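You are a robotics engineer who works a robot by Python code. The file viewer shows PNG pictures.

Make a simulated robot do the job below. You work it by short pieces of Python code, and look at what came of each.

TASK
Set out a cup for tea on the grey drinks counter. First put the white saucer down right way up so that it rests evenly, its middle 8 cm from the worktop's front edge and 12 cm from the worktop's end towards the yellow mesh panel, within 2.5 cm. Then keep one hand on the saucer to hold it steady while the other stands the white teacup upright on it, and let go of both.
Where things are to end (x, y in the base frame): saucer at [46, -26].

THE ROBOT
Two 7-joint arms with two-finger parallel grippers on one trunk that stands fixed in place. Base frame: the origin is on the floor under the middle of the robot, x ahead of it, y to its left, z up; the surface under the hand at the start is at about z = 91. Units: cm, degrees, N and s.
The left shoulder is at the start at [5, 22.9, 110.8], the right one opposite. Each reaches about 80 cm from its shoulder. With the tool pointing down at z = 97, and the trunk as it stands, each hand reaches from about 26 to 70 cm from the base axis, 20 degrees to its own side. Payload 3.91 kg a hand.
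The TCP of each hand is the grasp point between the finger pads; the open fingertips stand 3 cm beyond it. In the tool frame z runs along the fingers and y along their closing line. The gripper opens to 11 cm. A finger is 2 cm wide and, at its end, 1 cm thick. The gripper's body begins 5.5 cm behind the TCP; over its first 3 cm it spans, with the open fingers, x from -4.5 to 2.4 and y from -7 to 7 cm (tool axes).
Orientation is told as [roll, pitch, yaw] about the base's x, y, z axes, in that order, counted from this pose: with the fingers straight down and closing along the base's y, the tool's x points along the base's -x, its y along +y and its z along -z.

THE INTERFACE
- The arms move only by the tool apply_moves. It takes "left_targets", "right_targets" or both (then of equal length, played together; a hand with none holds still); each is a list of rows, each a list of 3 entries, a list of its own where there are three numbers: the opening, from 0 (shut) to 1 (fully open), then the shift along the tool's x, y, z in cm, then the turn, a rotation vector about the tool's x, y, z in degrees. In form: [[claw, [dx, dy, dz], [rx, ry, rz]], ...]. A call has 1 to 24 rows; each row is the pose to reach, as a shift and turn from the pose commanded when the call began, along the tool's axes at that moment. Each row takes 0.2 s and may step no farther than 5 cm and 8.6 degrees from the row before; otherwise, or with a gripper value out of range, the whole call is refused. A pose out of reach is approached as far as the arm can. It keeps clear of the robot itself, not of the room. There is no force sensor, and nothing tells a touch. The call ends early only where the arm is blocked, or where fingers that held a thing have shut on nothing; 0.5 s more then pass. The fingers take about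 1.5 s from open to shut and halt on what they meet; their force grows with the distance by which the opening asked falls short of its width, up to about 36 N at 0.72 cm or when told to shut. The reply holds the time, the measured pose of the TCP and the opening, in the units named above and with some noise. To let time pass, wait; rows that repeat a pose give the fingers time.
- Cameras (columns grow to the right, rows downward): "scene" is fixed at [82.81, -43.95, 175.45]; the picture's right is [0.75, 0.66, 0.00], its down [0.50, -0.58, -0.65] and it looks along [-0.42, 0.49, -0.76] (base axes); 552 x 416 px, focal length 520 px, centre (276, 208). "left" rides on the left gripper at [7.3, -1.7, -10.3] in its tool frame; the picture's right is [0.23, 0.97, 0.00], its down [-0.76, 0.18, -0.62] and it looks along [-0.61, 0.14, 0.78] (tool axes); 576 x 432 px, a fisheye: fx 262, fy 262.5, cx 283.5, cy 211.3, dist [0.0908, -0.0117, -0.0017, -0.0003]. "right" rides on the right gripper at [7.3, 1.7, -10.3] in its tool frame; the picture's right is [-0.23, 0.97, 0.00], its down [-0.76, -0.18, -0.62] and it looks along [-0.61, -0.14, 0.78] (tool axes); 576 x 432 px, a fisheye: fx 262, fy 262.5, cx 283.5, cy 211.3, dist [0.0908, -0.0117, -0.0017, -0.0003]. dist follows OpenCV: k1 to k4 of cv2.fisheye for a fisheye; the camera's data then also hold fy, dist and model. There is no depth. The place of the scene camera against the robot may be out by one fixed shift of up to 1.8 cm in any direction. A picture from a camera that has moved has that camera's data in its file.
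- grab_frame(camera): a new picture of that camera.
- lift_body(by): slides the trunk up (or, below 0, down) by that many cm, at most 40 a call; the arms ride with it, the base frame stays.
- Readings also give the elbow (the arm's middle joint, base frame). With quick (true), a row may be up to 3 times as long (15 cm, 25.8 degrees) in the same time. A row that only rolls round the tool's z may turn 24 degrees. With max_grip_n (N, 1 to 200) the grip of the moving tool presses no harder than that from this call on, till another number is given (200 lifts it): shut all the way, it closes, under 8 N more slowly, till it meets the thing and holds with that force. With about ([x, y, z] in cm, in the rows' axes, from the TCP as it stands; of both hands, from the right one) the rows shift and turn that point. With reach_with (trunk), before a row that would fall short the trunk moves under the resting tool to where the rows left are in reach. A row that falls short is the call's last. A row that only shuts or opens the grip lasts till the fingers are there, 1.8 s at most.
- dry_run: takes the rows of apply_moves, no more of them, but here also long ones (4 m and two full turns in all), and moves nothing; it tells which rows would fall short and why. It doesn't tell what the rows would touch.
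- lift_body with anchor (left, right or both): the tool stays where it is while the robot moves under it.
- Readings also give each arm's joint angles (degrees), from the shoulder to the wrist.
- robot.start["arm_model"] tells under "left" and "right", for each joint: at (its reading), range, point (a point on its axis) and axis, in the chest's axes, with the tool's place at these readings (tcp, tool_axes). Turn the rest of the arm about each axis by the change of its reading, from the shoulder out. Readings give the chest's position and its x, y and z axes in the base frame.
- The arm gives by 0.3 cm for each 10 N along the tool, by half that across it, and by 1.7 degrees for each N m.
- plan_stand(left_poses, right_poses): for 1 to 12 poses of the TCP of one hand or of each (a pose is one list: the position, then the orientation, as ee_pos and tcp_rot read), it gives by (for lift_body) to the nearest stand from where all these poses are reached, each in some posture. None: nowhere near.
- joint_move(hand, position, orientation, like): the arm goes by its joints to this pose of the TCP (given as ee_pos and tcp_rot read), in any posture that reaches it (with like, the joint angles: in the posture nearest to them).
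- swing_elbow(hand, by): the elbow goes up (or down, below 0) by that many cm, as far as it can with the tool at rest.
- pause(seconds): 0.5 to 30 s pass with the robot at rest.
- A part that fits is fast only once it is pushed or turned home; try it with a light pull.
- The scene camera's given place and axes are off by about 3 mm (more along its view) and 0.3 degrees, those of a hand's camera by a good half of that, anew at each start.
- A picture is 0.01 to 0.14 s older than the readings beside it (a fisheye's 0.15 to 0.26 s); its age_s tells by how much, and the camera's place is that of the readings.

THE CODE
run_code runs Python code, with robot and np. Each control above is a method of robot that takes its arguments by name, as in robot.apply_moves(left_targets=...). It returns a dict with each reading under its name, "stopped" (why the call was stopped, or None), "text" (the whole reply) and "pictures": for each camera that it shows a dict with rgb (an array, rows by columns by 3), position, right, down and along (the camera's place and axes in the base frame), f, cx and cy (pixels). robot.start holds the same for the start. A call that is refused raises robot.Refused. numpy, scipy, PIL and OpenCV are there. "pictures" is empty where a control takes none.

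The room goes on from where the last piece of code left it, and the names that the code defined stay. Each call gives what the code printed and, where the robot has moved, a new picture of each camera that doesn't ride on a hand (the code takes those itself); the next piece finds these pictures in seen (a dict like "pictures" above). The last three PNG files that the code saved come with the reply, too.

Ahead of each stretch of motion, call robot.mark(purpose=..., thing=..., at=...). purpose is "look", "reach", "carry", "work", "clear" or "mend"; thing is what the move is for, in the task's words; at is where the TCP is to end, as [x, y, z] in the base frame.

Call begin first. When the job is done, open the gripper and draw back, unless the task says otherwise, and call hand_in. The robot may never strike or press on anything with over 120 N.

Request:
begin()

```text
The code runs in /workdir/runs/start0.
clock: 0.0
left_ee_pos: [38.85, 14.8, 123.61]
left_tcp_rot: [-0.1, 0.0, 0.2]
left_grip_width: 11.03
left_joint angles: [130.8, 32.6, -86.7, 86.6, 125.6, -115.2, 63.4]
left_elbow: [25.35, 37.55, 128.68]
right_ee_pos: [51.29, -26.1, 117.85]
right_tcp_rot: [0.0, 0.0, 0.0]
right_grip_width: 10.97
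right_joint angles: [119.2, 36.2, -89.7, 66.5, -74.3, 115.2, -146.1]
right_elbow: [28.07, -39.66, 123.66]
trunk travel left (down, up): [-32.8, 17.5]
chest position: [0.0, -0.01, 110.7]
chest axes: [[1.0, 0.0, 0.0], [0.0, 1.0, 0.0], [0.0, 0.0, 1.0]]
at 0 s; pictures: scene
```

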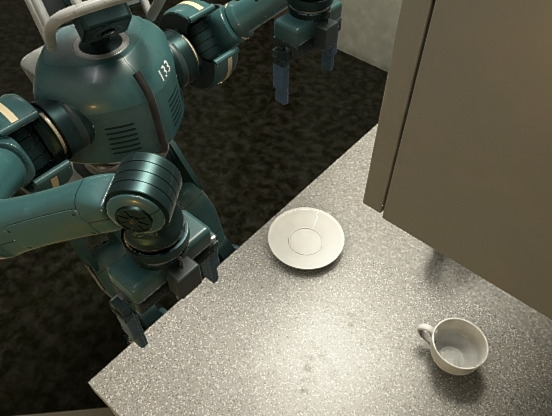

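```python
from PIL import Image
import cv2
print(robot.start.keys())
print(robot.start['arm_model'])
P={}
for c in ['scene','left','right']:
    r=robot.grab_frame(camera=c)
    p=r['pictures'][c]; P[c]=p
    print(c,{k:v for k,v in p.items() if k!='rgb'})
    im=Image.fromarray(p['rgb']); im.resize((im.width*2,im.height*2),Image.LANCZOS).save(c+'0.png')
print(r['text'])
```

```text
dict_keys(['stopped', 'text', 'clock', 'left_ee_pos', 'left_tcp_rot', 'left_grip_width', 'left_joint angles', 'left_elbow', 'right_ee_pos', 'right_tcp_rot', 'right_grip_width', 'right_joint angles', 'right_elbow', 'trunk travel left (down, up)', 'chest position', 'chest axes', 'pictures', 'arm_model'])
{'left': {'at': [130.83, 32.64, -86.75, 86.63, 125.63, -115.17, 63.41], 'range': [[-66.0, 170.0], [-23.0, 147.0], [-147.0, 147.0], [2.0, 144.0], [-164.0, 164.0], [-115.0, 115.0], [-172.0, 172.0]], 'point': [[5.0, 16.46, 0.0], [5.0, 22.9, 0.0], [10.93, 27.92, 5.12], [25.49, 37.94, 17.86], [30.63, 31.36, 23.01], [38.94, 14.89, 31.71], [38.94, 14.88, 26.21]], 'axis': [[0.0, -1.0, 0.0], [-0.6538, 0.0, 0.7567], [-0.6372, -0.5394, -0.5506], [0.6759, -0.0478, -0.7354], [-0.4072, 0.8076, -0.4267], [-0.8931, -0.4499, 0.0006], [-0.0001, 0.0017, 1.0]], 'slides': [False, False, False, False, False, False, False], 'tcp': [38.94, 14.86, 12.71], 'tool_axes': [[-1.0, -0.0026, -0.0001], [-0.0026, 1.0, -0.0017], [0.0001, -0.0017, -1.0]]}, 'right': {'at': [119.19, 36.18, -89.69, 66.52, -74.33, 115.16, -146.08], 'range': [[-66.0, 170.0], [-23.0, 147.0], [-147.0, 147.0], [2.0, 144.0], [-164.0, 164.0], [-115.0, 115.0], [-172.0, 172.0]], 'point': [[5.0, -16.46, 0.0], [5.0, -22.9, 0.0], [11.55, -28.39, 3.66], [27.87, -39.58, 12.79], [35.97, -36.46, 17.36], [51.29, -26.15, 26.03], [51.29, -26.15, 20.53]], 'axis': [[0.0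, -1.0, 0.0], [0.4877, 0.0, -0.873], [0.7047, -0.5903, 0.3936], [-0.4905, -0.0044, 0.8714], [0.751, 0.5052, 0.4252], [-0.5581, 0.8297, 0.0], [0.0001, 0.0, -1.0]], 'slides': [False, False, False, False, False, False, False], 'tcp': [51.29, -26.15, 7.03], 'tool_axes': [[-1.0, -0.0001, -0.0001], [-0.0001, 1.0, 0.0], [0.0001, 0.0, -1.0]]}}
scene {'position': array([ 82.81, -43.95, 175.45]), 'right': array([0.7528, 0.6582, 0.    ]), 'down': array([ 0.503 , -0.5753, -0.645 ]), 'along': array([-0.4246,  0.4856, -0.7642]), 'f': 520.2, 'cx': 276.0, 'cy': 208.0, 'age_s': 0.038}
left {'position': array([ 31.61,  13.18, 133.83]), 'right': array([-0.23  ,  0.9732, -0.0024]), 'down': array([0.7609, 0.1814, 0.6231]), 'along': array([ 0.6067,  0.1415, -0.7821]), 'f': 262.0, 'cx': 283.5, 'cy': 211.3, 'fy': 262.5, 'dist': array([ 0.0908, -0.0117, -0.0017, -0.0003]), 'model': 'fisheye', 'age_s': 0.259}
right {'position': array([ 43.98, -24.52, 128.17]), 'right': array([0.2285, 0.9736, 0.001 ]), 'down': array([ 0.7619, -0.1794,  0.6224]), 'along': array([ 0.6062, -0.1413, -0.7827]), 'f': 262.0, 'cx': 283.5, 'cy': 211.3, 'fy': 262.5, 'dist': array([ 0.0908, -0.0117, -0.0017, -0.0003]), 'model': 'fisheye', 'age_s': 0.177}
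taken
at 0 s; pictures: scene0.png, left0.png, right0.png
```

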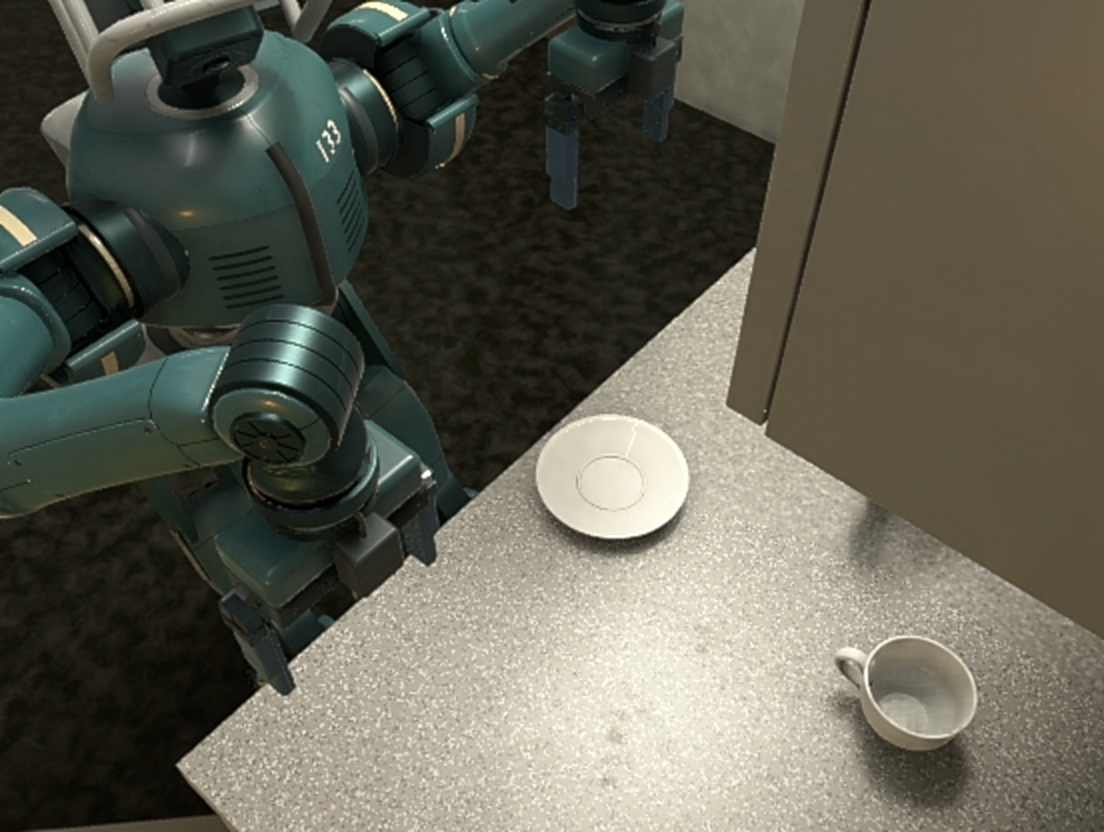

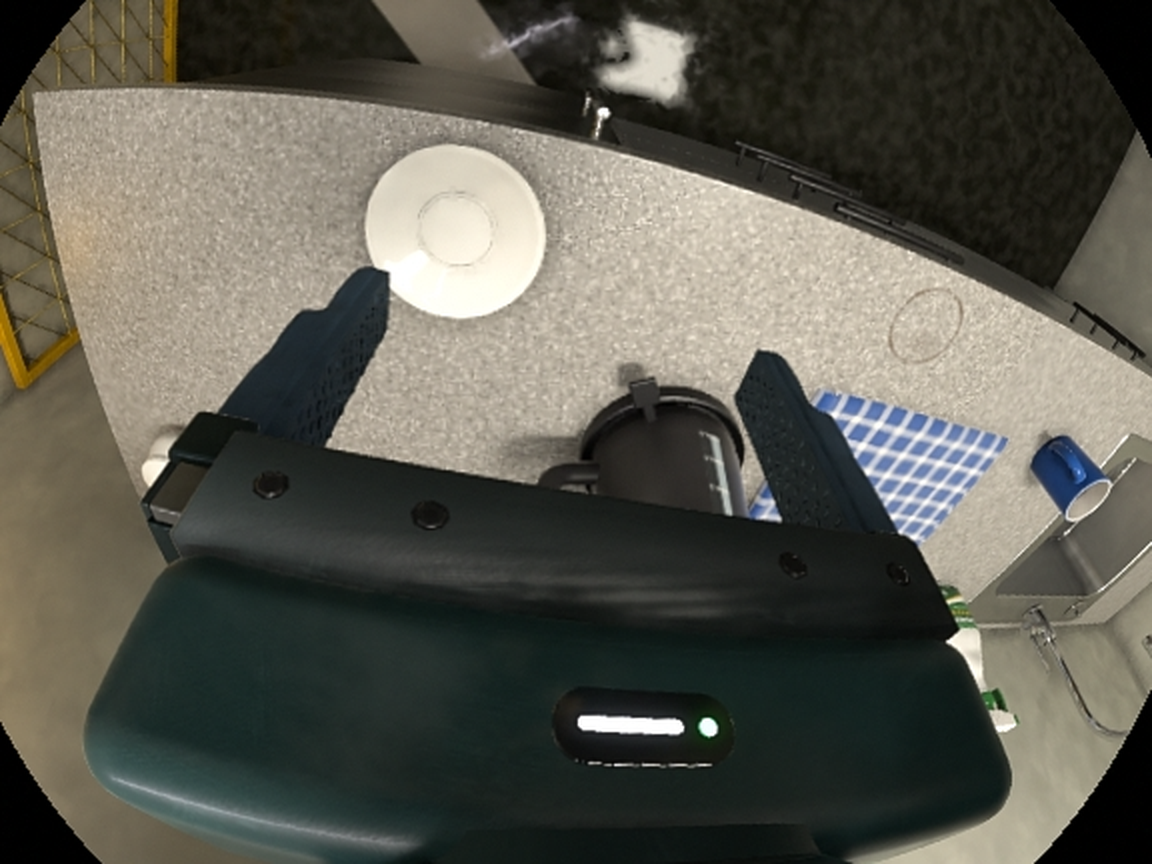

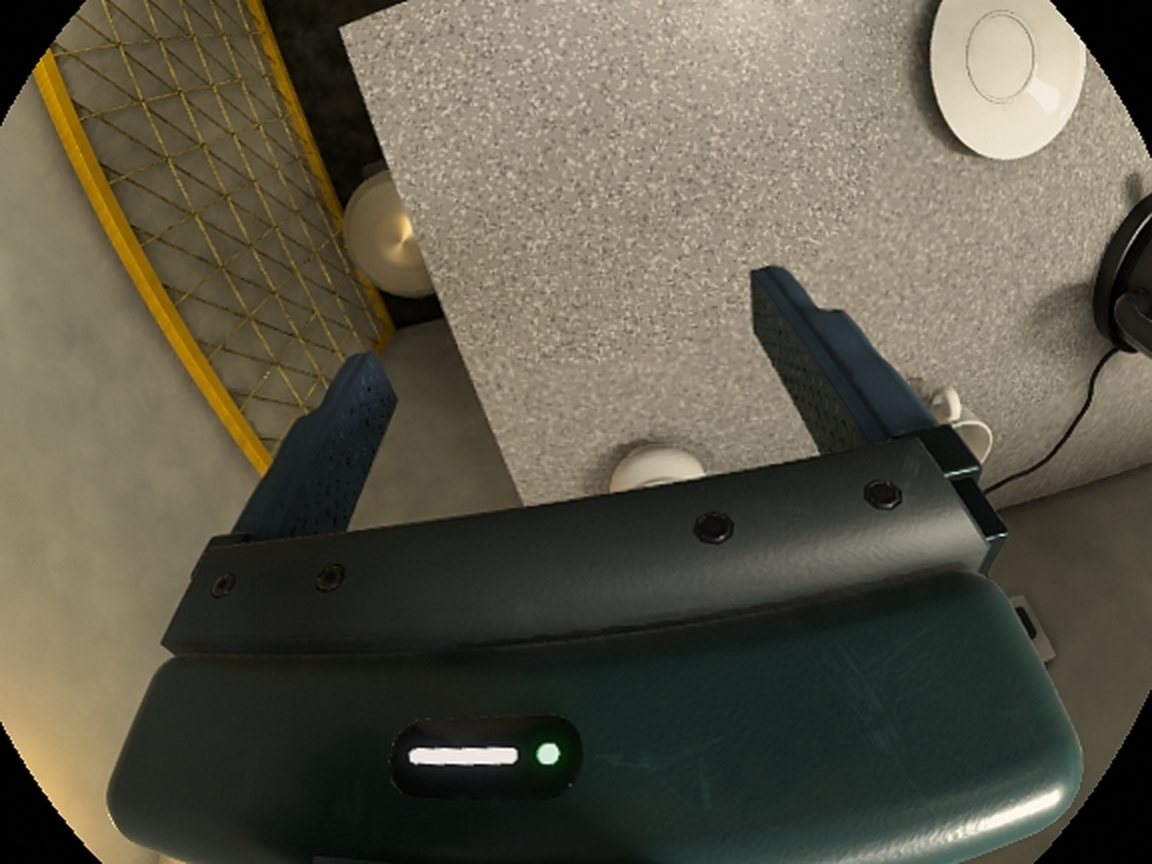

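```python
from scipy.spatial.transform import Rotation as Rot
from scipy.optimize import least_squares
def ray(p,u,v):
    if p.get('model')=='fisheye':
        K=np.array([[p['f'],0,p['cx']],[0,p['fy'],p['cy']],[0,0,1.]])
        xd=(u-p['cx'])/p['f']; yd=(v-p['cy'])/p['fy']; rd=np.hypot(xd,yd); th=rd; k=p['dist']
        for i in range(30):
            th=rd/(1+k[0]*th**2+k[1]*th**4+k[2]*th**6+k[3]*th**8)
        d=np.array([np.sin(th)*xd/rd,np.sin(th)*yd/rd,np.cos(th)])
    else:
        d=np.array([(u-p['cx'])/p['f'],(v-p['cy'])/p['f'],1])
    w=d[0]*p['right']+d[1]*p['down']+d[2]*p['along']
    return w/np.linalg.norm(w)
def onz(p,u,v,z):
    d=ray(p,u,v); return p['position']+d*(z-p['position'][2])/d[2]
def proj(p,X):
    X=np.atleast_2d(X)-p['position']
    x=X@p['right'];y=X@p['down'];z=X@p['along']
    if p.get('model')=='fisheye':
        r=np.hypot(x,y); th=np.arctan2(r,z);k=p['dist']
        rd=th*(1+k[0]*th**2+k[1]*th**4+k[2]*th**6+k[3]*th**8)
        return np.c_[p['cx']+p['f']*rd*x/r,p['cy']+p['fy']*rd*y/r]
    return np.c_[p['cx']+p['f']*x/z,p['cy']+p['f']*y/z]
def tri(*obs):
    A=np.zeros((3,3));b=np.zeros(3)
    for p,u,v in obs:
        d=ray(p,u,v);M=np.eye(3)-np.outer(d,d);A+=M;b+=M@p['position']
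    X=np.linalg.solve(A,b)
    return X,[np.round(np.linalg.norm(np.cross(X-p['position'],ray(p,u,v))),2) for p,u,v in obs]
def crop(p,x0,y0,x1,y1,s,name):
    im=Image.fromarray(p['rgb']).crop((x0,y0,x1,y1)).resize(((x1-x0)*s,(y1-y0)*s),Image.BICUBIC); im.save(name); return im
np.set_printoptions(precision=2,suppress=True)
S,L,R=P['scene'],P['left'],P['right']
print('corner',tri((S,88.5,383),(L,17,46.5),(R,170,14)), tri((L,17,46.5),(R,170,14)))
for n,p,u,v in [('cornerS',S,88.5,383),('cornerL',L,17,46.5),('cornerR',R,170,14),('edgeS',S,377,124),('edgeR',R,262,252),('edgeL',L,296,71),('white',R,329,225),('kettle',L,331,194)]:
    print(n,onz(p,u,v,91))
print('saucer well',tri((S,305,241),(L,228,114),(R,500,28)),tri((L,228,114),(R,500,28)))
print('cup',onz(S,452,357,91.5),onz(S,460,344,97))
print('handle',tri((S,421,327),(R,472,195)))
crop(S,255,195,360,285,9,'a.png');crop(S,405,305,505,390,9,'b.png');crop(R,440,0,576,260,4,'c.png')
```

```text
corner (array([ 37.57, -38.74,  89.92]), [np.float64(0.75), np.float64(0.58), np.float64(0.26)]) (array([ 37.85, -38.32,  90.06]), [np.float64(0.22), np.float64(0.22)])
cornerS [ 37.48 -39.23  91.  ]
cornerL [ 37.9  -37.06  91.  ]
cornerR [ 37.8  -38.07  91.  ]
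edgeS [36.79 46.42 91.  ]
edgeR [ 82.28 -38.07  91.  ]
edgeL [37.5  16.45 91.  ]
white [ 78.   -23.54  91.  ]
kettle [58.33 29.16 91.  ]
saucer well (array([46.54,  6.94, 91.44]), [np.float64(0.39), np.float64(0.25), np.float64(0.24)]) (array([46.77,  7.15, 91.14]), [np.float64(0.04), np.float64(0.04)])
cup [80.52  4.13 91.5 ] [80.55  3.82 97.  ]
handle (array([74.05,  3.31, 94.72]), [np.float64(0.29), np.float64(0.29)])
at 0 s; pictures: a.png, b.png, c.png
```

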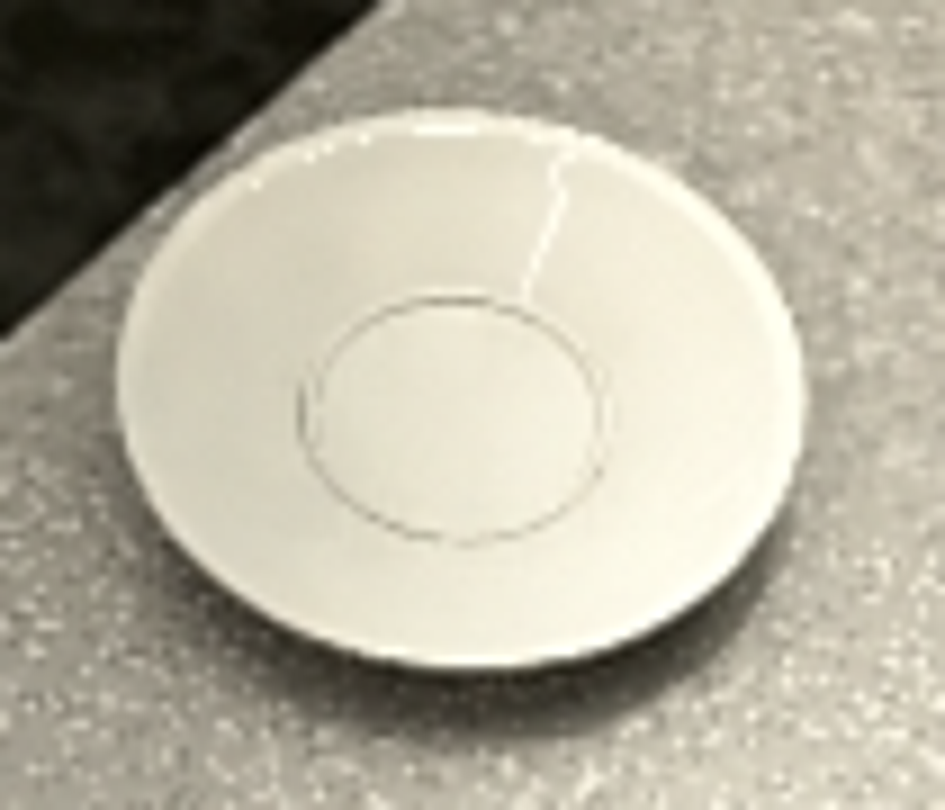

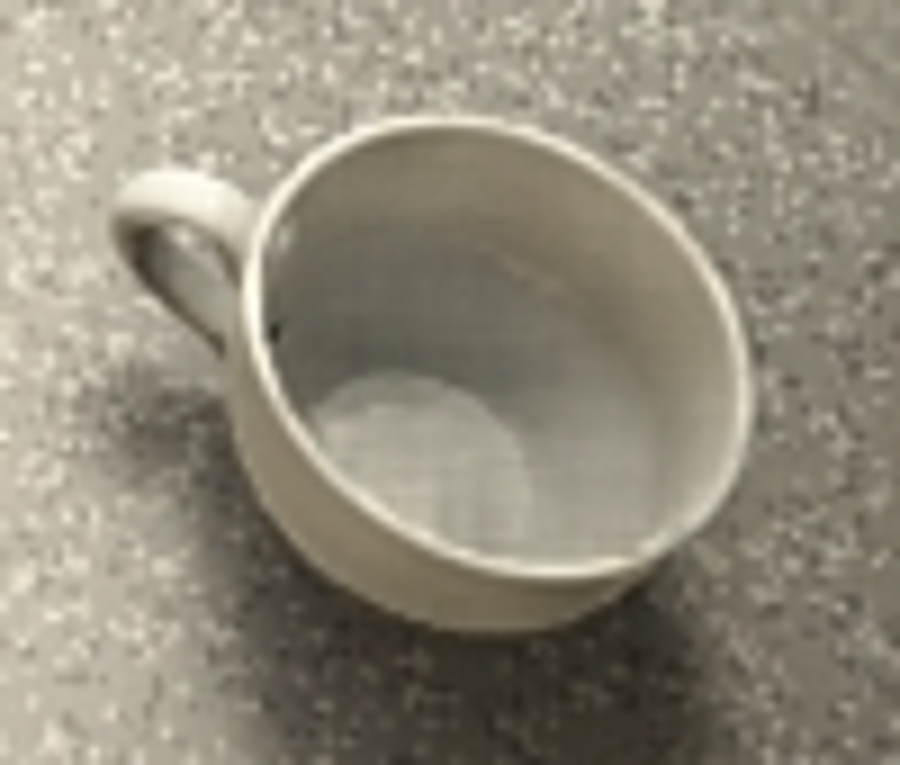

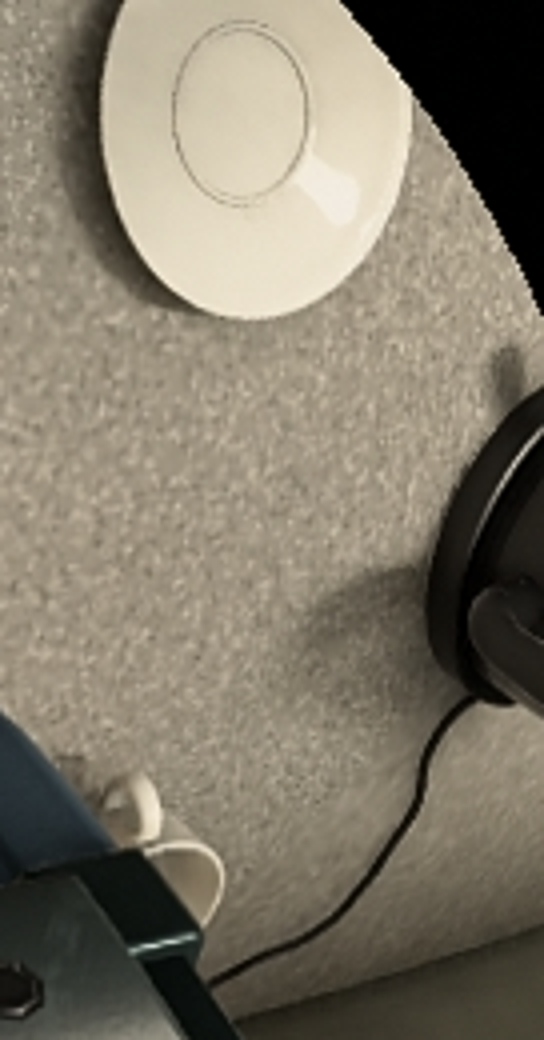

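```python
from scipy.ndimage import map_coordinates, gaussian_filter
def avg(cam,n=6):
    ps=[robot.grab_frame(camera=cam)['pictures'][cam] for i in range(n)]
    p=dict(ps[0]); p['rgb']=np.mean([q['rgb'].astype(float) for q in ps],0).astype(np.uint8)
    for k in ['position','right','down','along']: p[k]=np.mean([q[k] for q in ps],0)
    return p
S,L,R=avg('scene'),avg('left'),avg('right')
def circ(c,r,n=72,a0=0,a1=360):
    a=np.radians(np.linspace(a0,a1,n,endpoint=False)); return np.c_[c[0]+r*np.cos(a),c[1]+r*np.sin(a),np.full(n,c[2])]
def edges(p,c,r,w=4,sign=-1,n=72,a0=0,a1=360,thr=6):
    g=gaussian_filter(p['rgb'].astype(float).mean(2),0.6)
    uv=proj(p,circ(c,r,n,a0,a1)); uv2=proj(p,circ(c,r+0.1,n,a0,a1)); out=[]
    for a,b in zip(uv,uv2):
        d=(b-a)/np.linalg.norm(b-a); t=np.arange(-w,w+.01,.2); q=a+t[:,None]*d
        if q.min()<1 or q[:,0].max()>g.shape[1]-2 or q[:,1].max()>g.shape[0]-2: continue
        v=map_coordinates(g,[q[:,1],q[:,0]],order=3); 
        if v.min()<25: continue
        gr=sign*np.gradient(v,t); i=gr.argmax()
        if gr[i]>thr and 0<i<len(t)-1: out.append(q[i])
    return np.array(out)
def fitz(p,E,z):
    X=np.array([onz(p,u,v,z) for u,v in E])
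    r=least_squares(lambda q:np.hypot(X[:,0]-q[0],X[:,1]-q[1])-q[2],[X[:,0].mean(),X[:,1].mean(),5],loss='soft_l1',f_scale=0.05)
    return r.x,np.median(abs(r.fun))
def overlay(p,pts,box,s,name):
    im=np.array(crop(p,*box,s,name))
    for E,col in pts:
        for u,v in E: cv2.circle(im,(int((u-box[0]+.5)*s),int((v-box[1]+.5)*s)),2,col,-1)
    Image.fromarray(im).save(name)
ES=edges(S,[46.2,6.7,92.8],7.4,5);EL=edges(L,[46.77,7.15,92.8],7.4,5);ER=edges(R,[46.77,7.15,92.8],7.4,5)
for z in [92,92.5,93,93.5]:
    print(z,[fitz(p,E,z) for p,E in [(S,ES),(L,EL),(R,ER)]])
overlay(S,[(ES,(255,0,0))],(255,195,360,285),7,'a.png');overlay(L,[(EL,(255,0,0))],(170,60,290,170),7,'b.png');overlay(R,[(ER,(255,0,0))],(450,0,560,100),7,'c.png')
```

```text
92 [(array([45.79,  7.4 ,  7.73]), np.float64(0.03845556314427334)), (array([47.17,  7.09,  7.57]), np.float64(0.027072906486876214)), (array([46.83,  7.83,  7.76]), np.float64(0.028114297983507175))]
92.5 [(array([46.01,  7.09,  7.69]), np.float64(0.03822194420136871)), (array([46.99,  7.16,  7.48]), np.float64(0.026737330575563156)), (array([46.79,  7.38,  7.65]), np.float64(0.02773004953596514))]
93 [(array([46.24,  6.78,  7.64]), np.float64(0.03798828616196026)), (array([46.8 ,  7.23,  7.39]), np.float64(0.026401661140860178)), (array([46.75,  6.94,  7.55]), np.float64(0.027345627280218388))]
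93.5 [(array([46.46,  6.48,  7.59]), np.float64(0.037761860012910375)), (array([46.61,  7.3 ,  7.3 ]), np.float64(0.026065876771039775)), (array([46.71,  6.49,  7.44]), np.float64(0.026961032122773787))]
at 0 s; pictures: a.png, b.png, c.png
```

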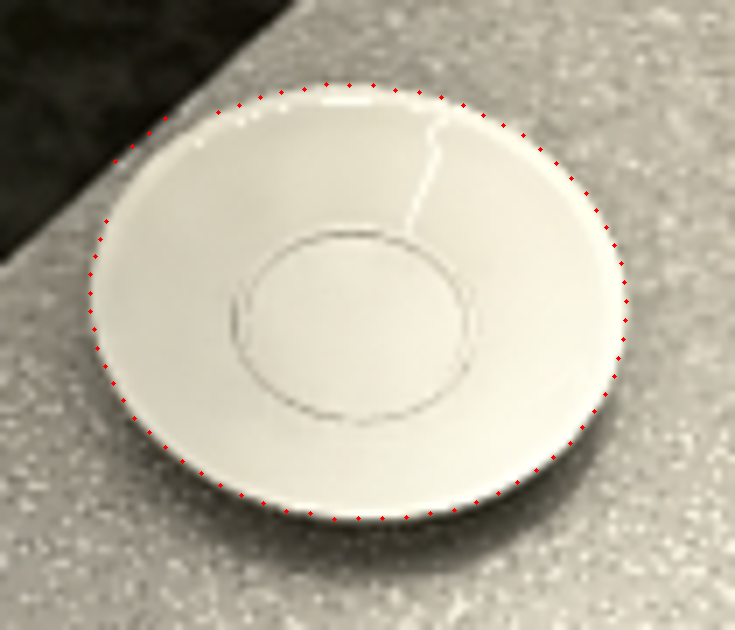

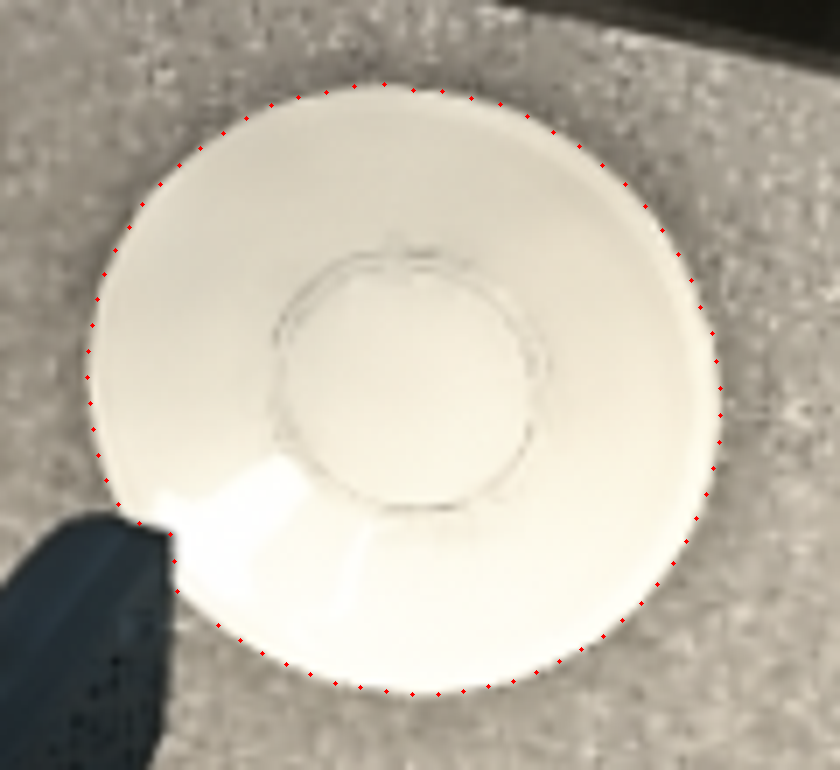

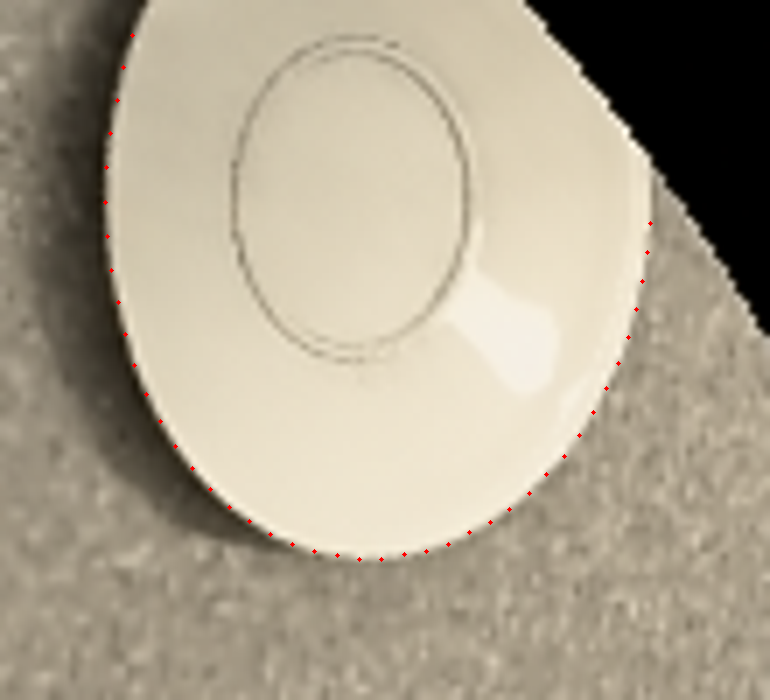

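```python
def ortho(p,z,x0,x1,y0,y1,st=0.1):
    xs=np.arange(x0,x1,st);ys=np.arange(y0,y1,st);X,Y=np.meshgrid(xs,ys,indexing='ij')
    uv=proj(p,np.c_[X.ravel(),Y.ravel(),np.full(X.size,z)])
    return map_coordinates(p['rgb'].astype(float).mean(2),[uv[:,1],uv[:,0]],order=1).reshape(X.shape)
def bp(a): return (gaussian_filter(a,1.2)-gaussian_filter(a,6)).astype(np.float32)
def shift(p,q,z,x0,x1,y0,y1,m=2.5):
    a=bp(ortho(p,z,x0,x1,y0,y1)); b=bp(ortho(q,z,x0-m,x1+m,y0-m,y1+m))
    c=cv2.matchTemplate(b,a,cv2.TM_CCOEFF_NORMED); i,j=np.unravel_index(c.argmax(),c.shape)
    return round(i*.1-m,2),round(j*.1-m,2),round(float(c.max()),2)
for box in [(43,51,-12,-3),(42,52,-24,-14),(42,52,-35,-25),(56,64,3,14)]:
    print(box,'LR',shift(L,R,90.5,*box),'RS',shift(R,S,90.5,*box),'LS',shift(L,S,90.5,*box))
# well ring
def P7(pts,box,s): return np.array([((u/s-.5)+box[0],(v/s-.5)+box[1]) for u,v in pts])
WR=P7([(232,195),(355,35),(475,200),(350,362),(262,88),(262,305),(440,85),(440,305)],(450,0),7)
WL=P7([(273,345),(410,252),(548,360),(420,510),(320,280),(510,465),(300,460)],(170,60),7)
WS=P7([(233,322),(350,232),(474,325),(360,422),(275,255),(275,395),(440,395),(435,258)],(255,195),7)
for z in [90.8,91.2,91.6]: print(z,[fitz(p,E,z)[0] for p,E in [(S,WS),(L,WL),(R,WR)]])
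CS=P7([(245,290),(275,200),(350,135),(450,115),(560,140),(680,220),(740,320),(752,400),(725,490),(650,560),(550,580),(430,555),(330,480),(265,380)],(405,305),9)
for z in [95,96,97,98]: print(z,fitz(S,CS,z))
BS=P7([(315,410),(350,380),(400,370),(460,385),(510,430),(532,490),(525,540)],(405,305),9)
print('bottom',fitz(S,BS,91.2))
CR=P7([(150,845),(180,840),(210,850),(225,880),(218,910),(203,932)],(440,0),4)
for z in [95,96,97,98]: 
    c=fitz(S,CS,z)[0]; print(z,[np.round(np.hypot(*(onz(R,u,v,z)[:2]-c[:2]-[.5,.3]))-c[2],2) for u,v in CR])
for z in [135,140,145,150]: print('cab',z,onz(S,363,202,z),onz(S,383,217,z),onz(S,551,318,z))
```

```text
(43, 51, -12, -3) LR (np.float64(-0.2), np.float64(-0.1), 0.33) RS (np.float64(-0.7), np.float64(-0.4), 0.88) LS (np.float64(-0.8), np.float64(-0.5), 0.8)
(42, 52, -24, -14) LR (np.float64(-0.1), np.float64(-0.2), 0.44) RS (np.float64(-0.6), np.float64(-0.5), 0.73) LS (np.float64(-0.8), np.float64(-0.7), 0.8)
(42, 52, -35, -25) LR (np.float64(-0.2), np.float64(-0.3), 0.88) RS (np.float64(-0.6), np.float64(-0.6), 0.58) LS (np.float64(-0.8), np.float64(-1.0), 0.49)
(56, 64, 3, 14) LR (np.float64(0.1), np.float64(0.2), 0.91) RS (np.float64(-0.6), np.float64(-0.2), 0.86) LS (np.float64(-0.6), np.float64(0.0), 0.77)
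90.8 [array([45.95,  7.17,  3.42]), array([46.96,  6.96,  3.28]), array([46.82,  7.59,  3.49])]
91.2 [array([46.12,  6.93,  3.41]), array([46.82,  7.02,  3.25]), array([46.79,  7.24,  3.46])]
91.6 [array([46.29,  6.68,  3.39]), array([46.68,  7.07,  3.22]), array([46.76,  6.9 ,  3.42])]
95 (array([80.32,  5.31,  4.58]), np.float64(0.02786644947507888))
96 (array([80.35,  4.7 ,  4.52]), np.float64(0.027522495297257255))
97 (array([80.38,  4.09,  4.47]), np.float64(0.027178150506520726))
98 (array([80.42,  3.47,  4.41]), np.float64(0.026833413914739257))
bottom (array([80.41,  4.16,  2.13]), np.float64(0.015639487866606405))
95 [np.float64(-1.52), np.float64(-1.56), np.float64(-1.0), np.float64(0.32), np.float64(1.26), np.float64(1.7)]
96 [np.float64(-0.38), np.float64(-0.56), np.float64(-0.59), np.float64(-0.08), np.float64(0.41), np.float64(0.62)]
97 [np.float64(0.77), np.float64(0.51), np.float64(0.1), np.float64(-0.16), np.float64(-0.23), np.float64(-0.34)]
98 [np.float64(1.91), np.float64(1.61), np.float64(0.96), np.float64(0.11), np.float64(-0.54), np.float64(-1.06)]
cab 135 [ 66.53 -11.76 135.  ] [ 69.19 -12.07 135.  ] [ 86.39 -11.97 135.  ]
cab 140 [ 68.55 -15.73 140.  ] [ 70.87 -16.01 140.  ] [ 85.95 -15.93 140.  ]
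cab 145 [ 70.56 -19.71 145.  ] [ 72.56 -19.95 145.  ] [ 85.51 -19.88 145.  ]
cab 150 [ 72.57 -23.69 150.  ] [ 74.24 -23.89 150.  ] [ 85.06 -23.83 150.  ]
at 0 s; pictures: none, as the robot has not moved
```

```python
R0=np.diag([-1.,1,-1])
def Rof(rpy): return Rot.from_euler('xyz',rpy,degrees=True).as_matrix()@R0
def rpyof(M): return Rot.from_matrix(M@R0).as_euler('xyz',degrees=True)
st=robot.start
tp=np.array(st['right_ee_pos']);tR=Rof(st['right_tcp_rot'])
def toolpt(p,u,v,ax,val,tp=tp,tR=tR):
    o=tR.T@(p['position']-tp); d=tR.T@ray(p,u,v); return o+d*(val-o[ax])/d[ax]
print('inner plane')
for u,v in [(752,271),(752,330),(866,441),(822,452)]: print(toolpt(R,u/2-.25,v/2-.25,1,5.5))
print('side')
for u,v in [(752,271),(777,265),(800,282),(818,308),(843,311),(870,345),(935,420),(866,441),(955,428),(980,465)]: print(toolpt(R,u/2-.25,v/2-.25,0,1.0))
crop(R,360,115,520,290,6,'a.png');crop(S,80,140,240,360,5,'b.png');crop(S,255,0,360,115,8,'c.png')
AM=st['arm_model']
def fk(h,q,ch=110.7):
    m=AM[h];M=np.eye(3);t=np.zeros(3);pts=[]
    for i in range(7):
        p=np.array(m['point'][i]);a=np.array(m['axis'][i]);a=a/np.linalg.norm(a)
        pts.append(M@p+t+[0,0,ch])
        Ri=Rot.from_rotvec(a*np.radians(q[i]-m['at'][i])).as_matrix()
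        t=t+M@(p-Ri@p);M=M@Ri
    return M@np.array(m['tcp'])+t+[0,0,ch],M@np.array(m['tool_axes']).T,pts
def ik(h,pos,M,q0,ch=110.7):
    rg=np.array(AM[h]['range'])
    def f(q):
        p,Rr,_=fk(h,q,ch); return np.r_[p-pos,20*Rot.from_matrix(Rr@M.T).as_rotvec(),0.0005*(q-q0)]
    r=least_squares(f,np.clip(q0,rg[:,0]+1.1,rg[:,1]-1.1),bounds=(rg[:,0]+1,rg[:,1]-1),max_nfev=60)
    return r.x,np.linalg.norm(r.fun[:6])
def side(t,psi,up=1):
    t,psi=np.radians([t,psi]); z=np.array([np.cos(t)*np.cos(psi),np.cos(t)*np.sin(psi),-np.sin(t)])
    y=up*np.array([np.sin(t)*np.cos(psi),np.sin(t)*np.sin(psi),np.cos(t)]); return np.c_[np.cross(y,z),y,z]
def fwd(t,psi,s=1):
    t,psi=np.radians([t,psi]); z=np.array([np.cos(t)*np.cos(psi),np.cos(t)*np.sin(psi),-np.sin(t)])
    y=s*np.array([-np.sin(psi),np.cos(psi),0]); return np.c_[np.cross(y,z),y,z]
print(fk('right',st['right_joint angles'])[:2])
```

```text
inner plane
[0.77 5.5  3.55]
[-1.37  5.5   3.85]
[ 0.63  5.5  -3.79]
[-1.28  5.5  -1.99]
side
[1.   5.36 3.07]
[1.   6.13 3.18]
[1.   6.33 1.93]
[1.   6.23 0.45]
[1.   6.73 0.12]
[ 1.    6.66 -1.42]
[ 1.    6.73 -3.99]
[ 1.    5.28 -4.15]
[ 1.    6.97 -4.29]
[ 1.    6.91 -5.21]
(array([ 51.28, -26.17, 117.74]), array([[-1.,  0., -0.],
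       [ 0.,  1.,  0.],
       [ 0.,  0., -1.]]))
at 0 s; pictures: a.png, b.png, c.png
```

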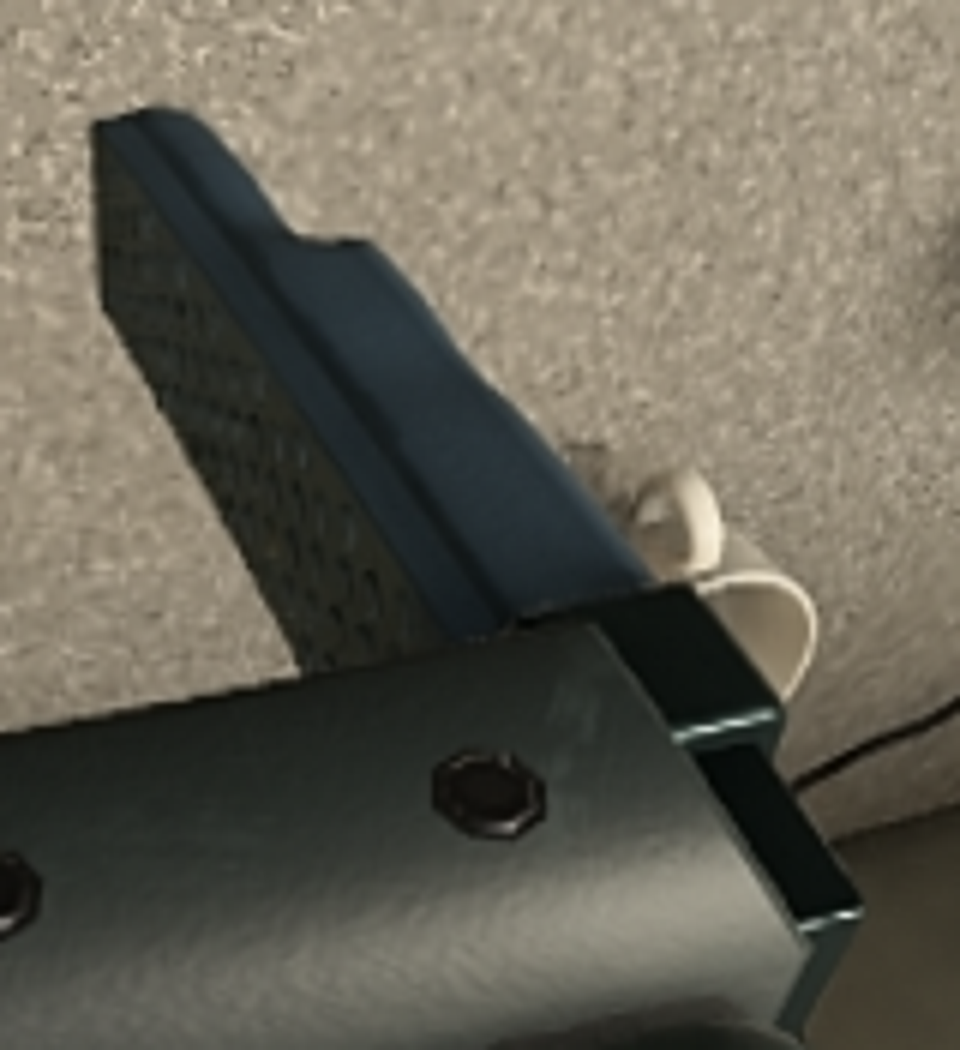

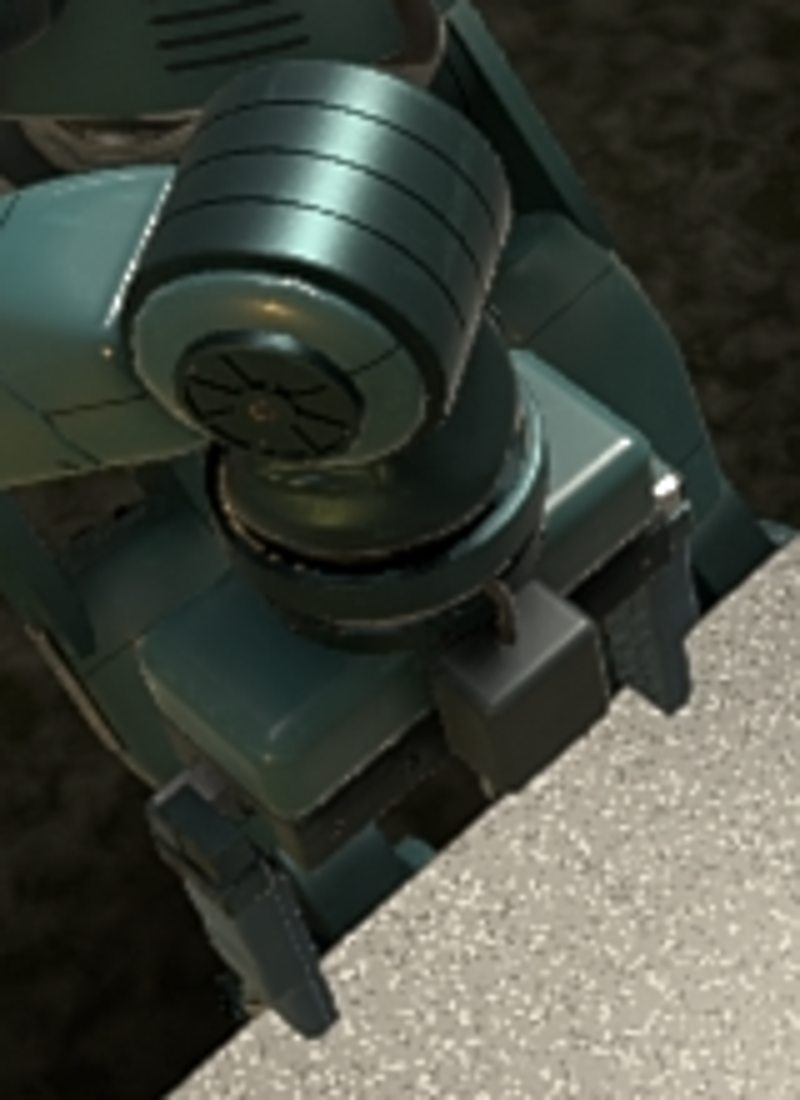

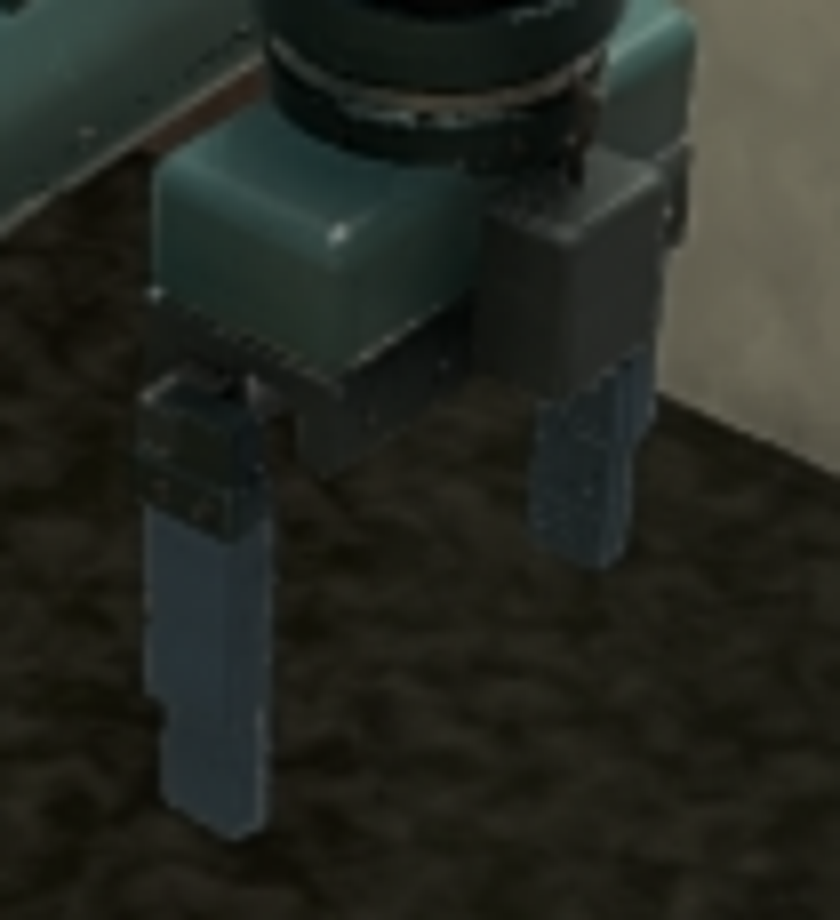

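```python
print('panel foot',onz(R,125,0,3),onz(R,196,168,3),onz(L,86,40,3))
print('panel top',tri((L,11,192),(R,135,238)), [ (lambda d:R['position']+d*(-75-R['position'][1])/d[1])(ray(R,u,v)) for u,v in [(22,30),(132,235)]])
print('kettle lever',tri((L,321,192),(R,576,92)),'kettle handle',tri((L,275,240),(R,563,153)))
for u,v in [(291,222),(310,200),(335,193),(360,202),(373,225)]: print(onz(L,u,v,91.5))
def now():
    return robot.grab_frame(camera='scene')
cur={'left':(np.array(st['left_ee_pos']),Rof(st['left_tcp_rot'])),'right':(np.array(st['right_ee_pos']),Rof(st['right_tcp_rot']))}
def rows(h,poses):
    p0,M0=cur[h]
    return [[float(g),(M0.T@(np.array(p)-p0)).tolist(),Rot.from_matrix(M0.T@M).as_rotvec(degrees=True).tolist()] for g,p,M in poses]
SC=np.array([46.8,7.2]);TG=np.array([46.,-26.])
def sgr(c,psi,up,back=0,dz=0,t=18):
    M=side(t,psi,up); u=np.array([np.cos(np.radians(psi)),np.sin(np.radians(psi))])
    return np.r_[c-(8.6+back)*u,93.1+dz],M
for h,ps in [('right',[(25,25),(20,30)]),('left',[(0,-25),(-20,-25)])]:
  for p1,p2 in ps:
    for up in [1,-1]:
        W=[sgr(SC,p1,up,3,8),sgr(SC,p1,up,3),sgr(SC,p1,up),sgr(SC,p1,up,0,4),sgr((SC+TG)/2+[1,0],(p1+p2)/2,up,0,4),sgr(TG,p2,up,0,3),sgr(TG,p2,up),sgr(TG,p2,up,3.5)]
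        r=robot.dry_run(**{h+'_targets':rows(h,[(.2,*w) for w in W])})
        print(h,p1,p2,up,round(np.degrees(Rot.from_matrix(cur[h][1].T@W[0][1]).magnitude())),r['text'])
for h in ['left','right']:
    for t in [35,45]:
        r=robot.dry_run(**{h+'_targets':rows(h,[(.4,[66,2.4,102],fwd(t,7)),(.4,[74,3.3,95.5],fwd(t,7))])});print(h,t,r['text'])
print(r)
```

```text
panel foot [  8.28 -88.31   3.  ] [ 99.87 -87.47   3.  ] [ 48.29 -86.3    3.  ]
panel top (array([ 91.91, -84.42,  70.98]), [np.float64(3.96), np.float64(3.96)]) [array([ 22.77, -75.  ,  79.5 ]), array([ 78.97, -75.  ,  81.12])]
kettle lever (array([57.04, 26.41, 92.79]), [np.float64(0.16), np.float64(0.16)]) kettle handle (array([66.11, 19.59, 98.17]), [np.float64(0.26), np.float64(0.26)])
[66.91 23.07 91.5 ]
[60.41 25.34 91.5 ]
[57.6  29.68 91.5 ]
[58.44 35.53 91.5 ]
[63.62 41.07 91.5 ]
right 25 25 1 94 right hand would fall short: row 5, 6, 7, 8 (row 5: the arm would meet the robot's body; short by 13.5 cm and 0.0 degrees; another posture of the arm reaches the last pose; with reach_with the robot looks for a place from which the rows are in reach)
right 25 25 -1 128 right hand would fall short: row 5, 6, 7, 8 (row 5: the arm would meet the robot's body; short by 13.5 cm and 0.0 degrees; another posture of the arm reaches the last pose; with reach_with the robot looks for a place from which the rows are in reach)
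right 20 30 1 97 right hand would fall short: row 5, 6, 7, 8 (row 5: joint 3, 4, 5 at its end (1 is at the shoulder); short by 10.6 cm and 4.0 degrees; another posture of the arm reaches the last pose; with reach_with the robot looks for a place from which the rows are in reach)
right 20 30 -1 125 right hand would fall short: row 5, 6, 7, 8 (row 5: joint 3, 4, 5 at its end (1 is at the shoulder); short by 10.5 cm and 4.0 degrees; another posture of the arm reaches the last pose; with reach_with the robot looks for a place from which the rows are in reach)
left 0 -25 1 110 left hand would fall short: row 1, 2 (row 1: joint 4 at its end (1 is at the shoulder); short by 4.2 cm and 19.0 degrees; another posture of the arm reaches the last pose; with reach_with the robot looks for a place from which the rows are in reach)
left 0 -25 -1 110 left hand would fall short: row 1, 2, 3, 4, 5 (row 1: joint 4 at its end (1 is at the shoulder); short by 8.7 cm and 40.0 degrees; another posture of the arm reaches the last pose; with reach_with the robot looks for a place from which the rows are in reach)
left -20 -25 1 125 left hand would fall short: row 1, 2, 3, 4, 5 (row 1: joint 4 at its end (1 is at the shoulder); short by 8.0 cm and 44.0 degrees; another posture of the arm reaches the last pose; with reach_with the robot looks for a place from which the rows are in reach)
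left -20 -25 -1 97 left hand would fall short: row 1, 2, 3, 4, 5, 6 (row 1: joint 4 at its end (1 is at the shoulder); short by 7.9 cm and 33.0 degrees; another posture of the arm reaches the last pose; with reach_with the robot looks for a place from which the rows are in reach)
left 35 every row is in reach
left 45 every row is in reach
right 35 every row is in reach
right 45 every row is in reach
{'stopped': None, 'text': 'every row is in reach', 'every row is in reach': '', 'pictures': {}}
at 0 s; pictures: scene
```

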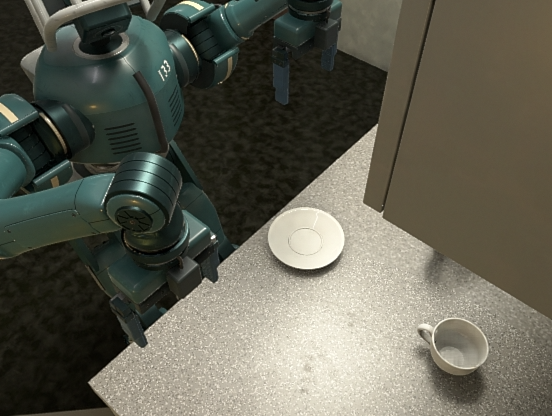

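```python
def dr(h,W,g=.2):
    return robot.dry_run(**{h+'_targets':rows(h,[(g,*w) for w in W])})['text'][:150]
for lift in [0,8]:
  for h,ps in [('right',[(25,25,25,1),(25,45,30,5),(25,25,25,8),(15,15,15,8),(30,50,35,3)]),('left',[(5,-10,-20,1),(10,-10,-20,1),(15,-10,-20,2),(20,0,-20,2),(10,0,-10,2)])]:
    for p1,pm,p2,dx in ps:
      for up in [1,-1]:
        W=[sgr(SC,p1,up,2.5,4),sgr(SC,p1,up,2.5,.7),sgr(SC,p1,up),sgr(SC,p1,up,0,4),sgr(SC*.67+TG*.33+[dx,0],(p1+2*pm)/3,up,0,5),sgr(SC*.33+TG*.67+[dx,0],(p2+2*pm)/3,up,0,5),sgr(TG,p2,up,0,3),sgr(TG,p2,up),sgr(TG,p2,up,3.5,1)]
        W=[(p-[0,0,lift],M) for p,M in W]
        print(lift,h,p1,pm,p2,dx,up,dr(h,W))
```

```text
0 right 25 25 25 1 1 right hand would fall short: row 5, 6, 7, 8, 9 (row 5: joint 5 at its end (1 is at the shoulder); short by 7.8 cm and 0.0 degrees; another posture of 
0 right 25 25 25 1 -1 right hand would fall short: row 5, 6, 7, 8, 9 (row 5: joint 3, 5 at its end (1 is at the shoulder); short by 8.0 cm and 0.0 degrees; another posture 
0 right 25 45 30 5 1 right hand would fall short: row 5, 6, 7, 8, 9 (row 5: joint 5 at its end (1 is at the shoulder); short by 12.4 cm and 13.0 degrees; another posture o
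0 right 25 45 30 5 -1 right hand would fall short: row 5, 6, 7, 8, 9 (row 5: joint 5 at its end (1 is at the shoulder); short by 12.5 cm and 13.0 degrees; another posture o
0 right 25 25 25 8 1 right hand would fall short: row 5, 6, 7, 8, 9 (row 5: the arm would meet the robot's body; short by 10.7 cm and 0.0 degrees; another posture of the a
0 right 25 25 25 8 -1 right hand would fall short: row 5, 6, 7, 8, 9 (row 5: the arm would meet the robot's body; short by 10.9 cm and 0.0 degrees; another posture of the a
0 right 15 15 15 8 1 right hand would fall short: row 5, 6, 7, 8, 9 (row 5: joint 3, 5 at its end (1 is at the shoulder); short by 1.3 cm and 0.0 degrees; the last pose is
0 right 15 15 15 8 -1 right hand would fall short: row 5, 6, 7, 8, 9 (row 5: joint 3, 5 at its end (1 is at the shoulder); short by 1.2 cm and 0.0 degrees; the last pose is
0 right 30 50 35 3 1 right hand would fall short: row 1, 2, 3, 4, 5 (row 1: joint 4, 5 at its end (1 is at the shoulder); short by 3.7 cm and 9.0 degrees; another posture 
0 right 30 50 35 3 -1 right hand would fall short: row 1, 2, 3, 4, 5, 6, 7, 8, 9 (row 1: joint 4, 5 at its end (1 is at the shoulder); short by 1.3 cm and 5.0 degrees; anot
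0 left 5 -10 -20 1 1 every row is in reach
0 left 5 -10 -20 1 -1 left hand would fall short: row 1, 2, 3, 4, 5 (row 1: joint 4 at its end (1 is at the shoulder); short by 10.7 cm and 44.0 degrees; another posture of
0 left 10 -10 -20 1 1 every row is in reach
0 left 10 -10 -20 1 -1 left hand would fall short: row 1, 2, 3, 4, 5 (row 1: joint 4, 7 at its end (1 is at the shoulder); short by 10.1 cm and 41.0 degrees; another posture
0 left 15 -10 -20 2 1 every row is in reach
0 left 15 -10 -20 2 -1 left hand would fall short: row 1, 2, 3, 4, 5, 6 (row 1: joint 4, 7 at its end (1 is at the shoulder); short by 8.3 cm and 35.0 degrees; another postu
0 left 20 0 -20 2 1 every row is in reach
0 left 20 0 -20 2 -1 left hand would fall short: row 1, 2, 3, 4, 5, 6, 7 (row 1: joint 4, 6, 7 at its end (1 is at the shoulder); short by 8.8 cm and 38.0 degrees; another
0 left 10 0 -10 2 1 left hand would fall short: row 7, 8, 9 (row 7: the arm would meet the robot's body; short by 2.4 cm and 2.0 degrees; no clear posture reaches the las
0 left 10 0 -10 2 -1 left hand would fall short: row 1, 2, 3, 4, 5, 6, 7, 8, 9 (row 1: joint 4, 7 at its end (1 is at the shoulder); short by 10.1 cm and 41.0 degrees; no 
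8 right 25 25 25 1 1 right hand would fall short: row 1, 2, 3, 4, 5, 6, 7, 8, 9 (row 1: joint 5 at its end (1 is at the shoulder); short by 8.2 cm and 18.0 degrees; anothe
8 right 25 25 25 1 -1 right hand would fall short: row 1, 2, 3, 4, 5, 6, 7, 8, 9 (row 1: the arm would meet the robot's body; short by 0.4 cm and 1.0 degrees; another postu
8 right 25 45 30 5 1 right hand would fall short: row 1, 2, 3, 4, 5, 6 (row 1: joint 5 at its end (1 is at the shoulder); short by 8.2 cm and 18.0 degrees; another posture
8 right 25 45 30 5 -1 right hand would fall short: row 1, 2, 3, 4, 5, 6, 7, 8, 9 (row 1: the arm would meet the robot's body; short by 0.4 cm and 1.0 degrees; another postu
8 right 25 25 25 8 1 right hand would fall short: row 1, 2, 3, 4, 5, 6, 7 (row 1: joint 5 at its end (1 is at the shoulder); short by 8.2 cm and 18.0 degrees; another post
8 right 25 25 25 8 -1 right hand would fall short: row 1, 2, 3, 4, 5, 6, 7, 8, 9 (row 1: the arm would meet the robot's body; short by 0.4 cm and 1.0 degrees; another postu
8 right 15 15 15 8 1 right hand would fall short: row 5, 6, 7, 8, 9 (row 5: joint 3, 5 at its end (1 is at the shoulder); short by 5.8 cm and 0.0 degrees; another posture 
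8 right 15 15 15 8 -1 right hand would fall short: row 5, 6, 7, 8, 9 (row 5: joint 3, 5 at its end (1 is at the shoulder); short by 5.7 cm and 0.0 degrees; another posture 
8 right 30 50 35 3 1 right hand would fall short: row 1, 2, 3, 4, 5, 9 (row 1: joint 5 at its end (1 is at the shoulder); short by 7.4 cm and 16.0 degrees; another posture
8 right 30 50 35 3 -1 right hand would fall short: row 1, 2, 3, 4, 5, 6, 7, 8, 9 (row 1: joint 3, 5 at its end (1 is at the shoulder); short by 4.0 cm and 13.0 degrees; ano
8 left 5 -10 -20 1 1 every row is in reach
8 left 5 -10 -20 1 -1 left hand would fall short: row 1, 2, 3, 4, 5 (row 1: joint 4 at its end (1 is at the shoulder); short by 15.5 cm and 50.0 degrees; another posture of
8 left 10 -10 -20 1 1 every row is in reach
8 left 10 -10 -20 1 -1 left hand would fall short: row 1, 2, 3, 4 (row 1: joint 4 at its end (1 is at the shoulder); short by 15.4 cm and 50.0 degrees; another posture of th
8 left 15 -10 -20 2 1 every row is in reach
8 left 15 -10 -20 2 -1 left hand would fall short: row 1, 2, 3, 4, 5 (row 1: joint 4, 7 at its end (1 is at the shoulder); short by 14.4 cm and 48.0 degrees; another posture
8 left 20 0 -20 2 1 every row is in reach
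8 left 20 0 -20 2 -1 left hand would fall short: row 1, 2, 3, 4, 5, 6 (row 1: joint 4, 6, 7 at its end (1 is at the shoulder); short by 10.9 cm and 37.0 degrees; another p
8 left 10 0 -10 2 1 left hand would fall short: row 7, 8, 9 (row 7: the arm would meet the robot's body; short by 2.4 cm and 2.0 degrees; no clear posture reaches the las
8 left 10 0 -10 2 -1 left hand would fall short: row 1, 2, 3, 4, 7, 8, 9 (row 1: joint 4 at its end (1 is at the shoulder); short by 15.4 cm and 50.0 degrees; no clear pos
at 0 s; pictures: scene
```

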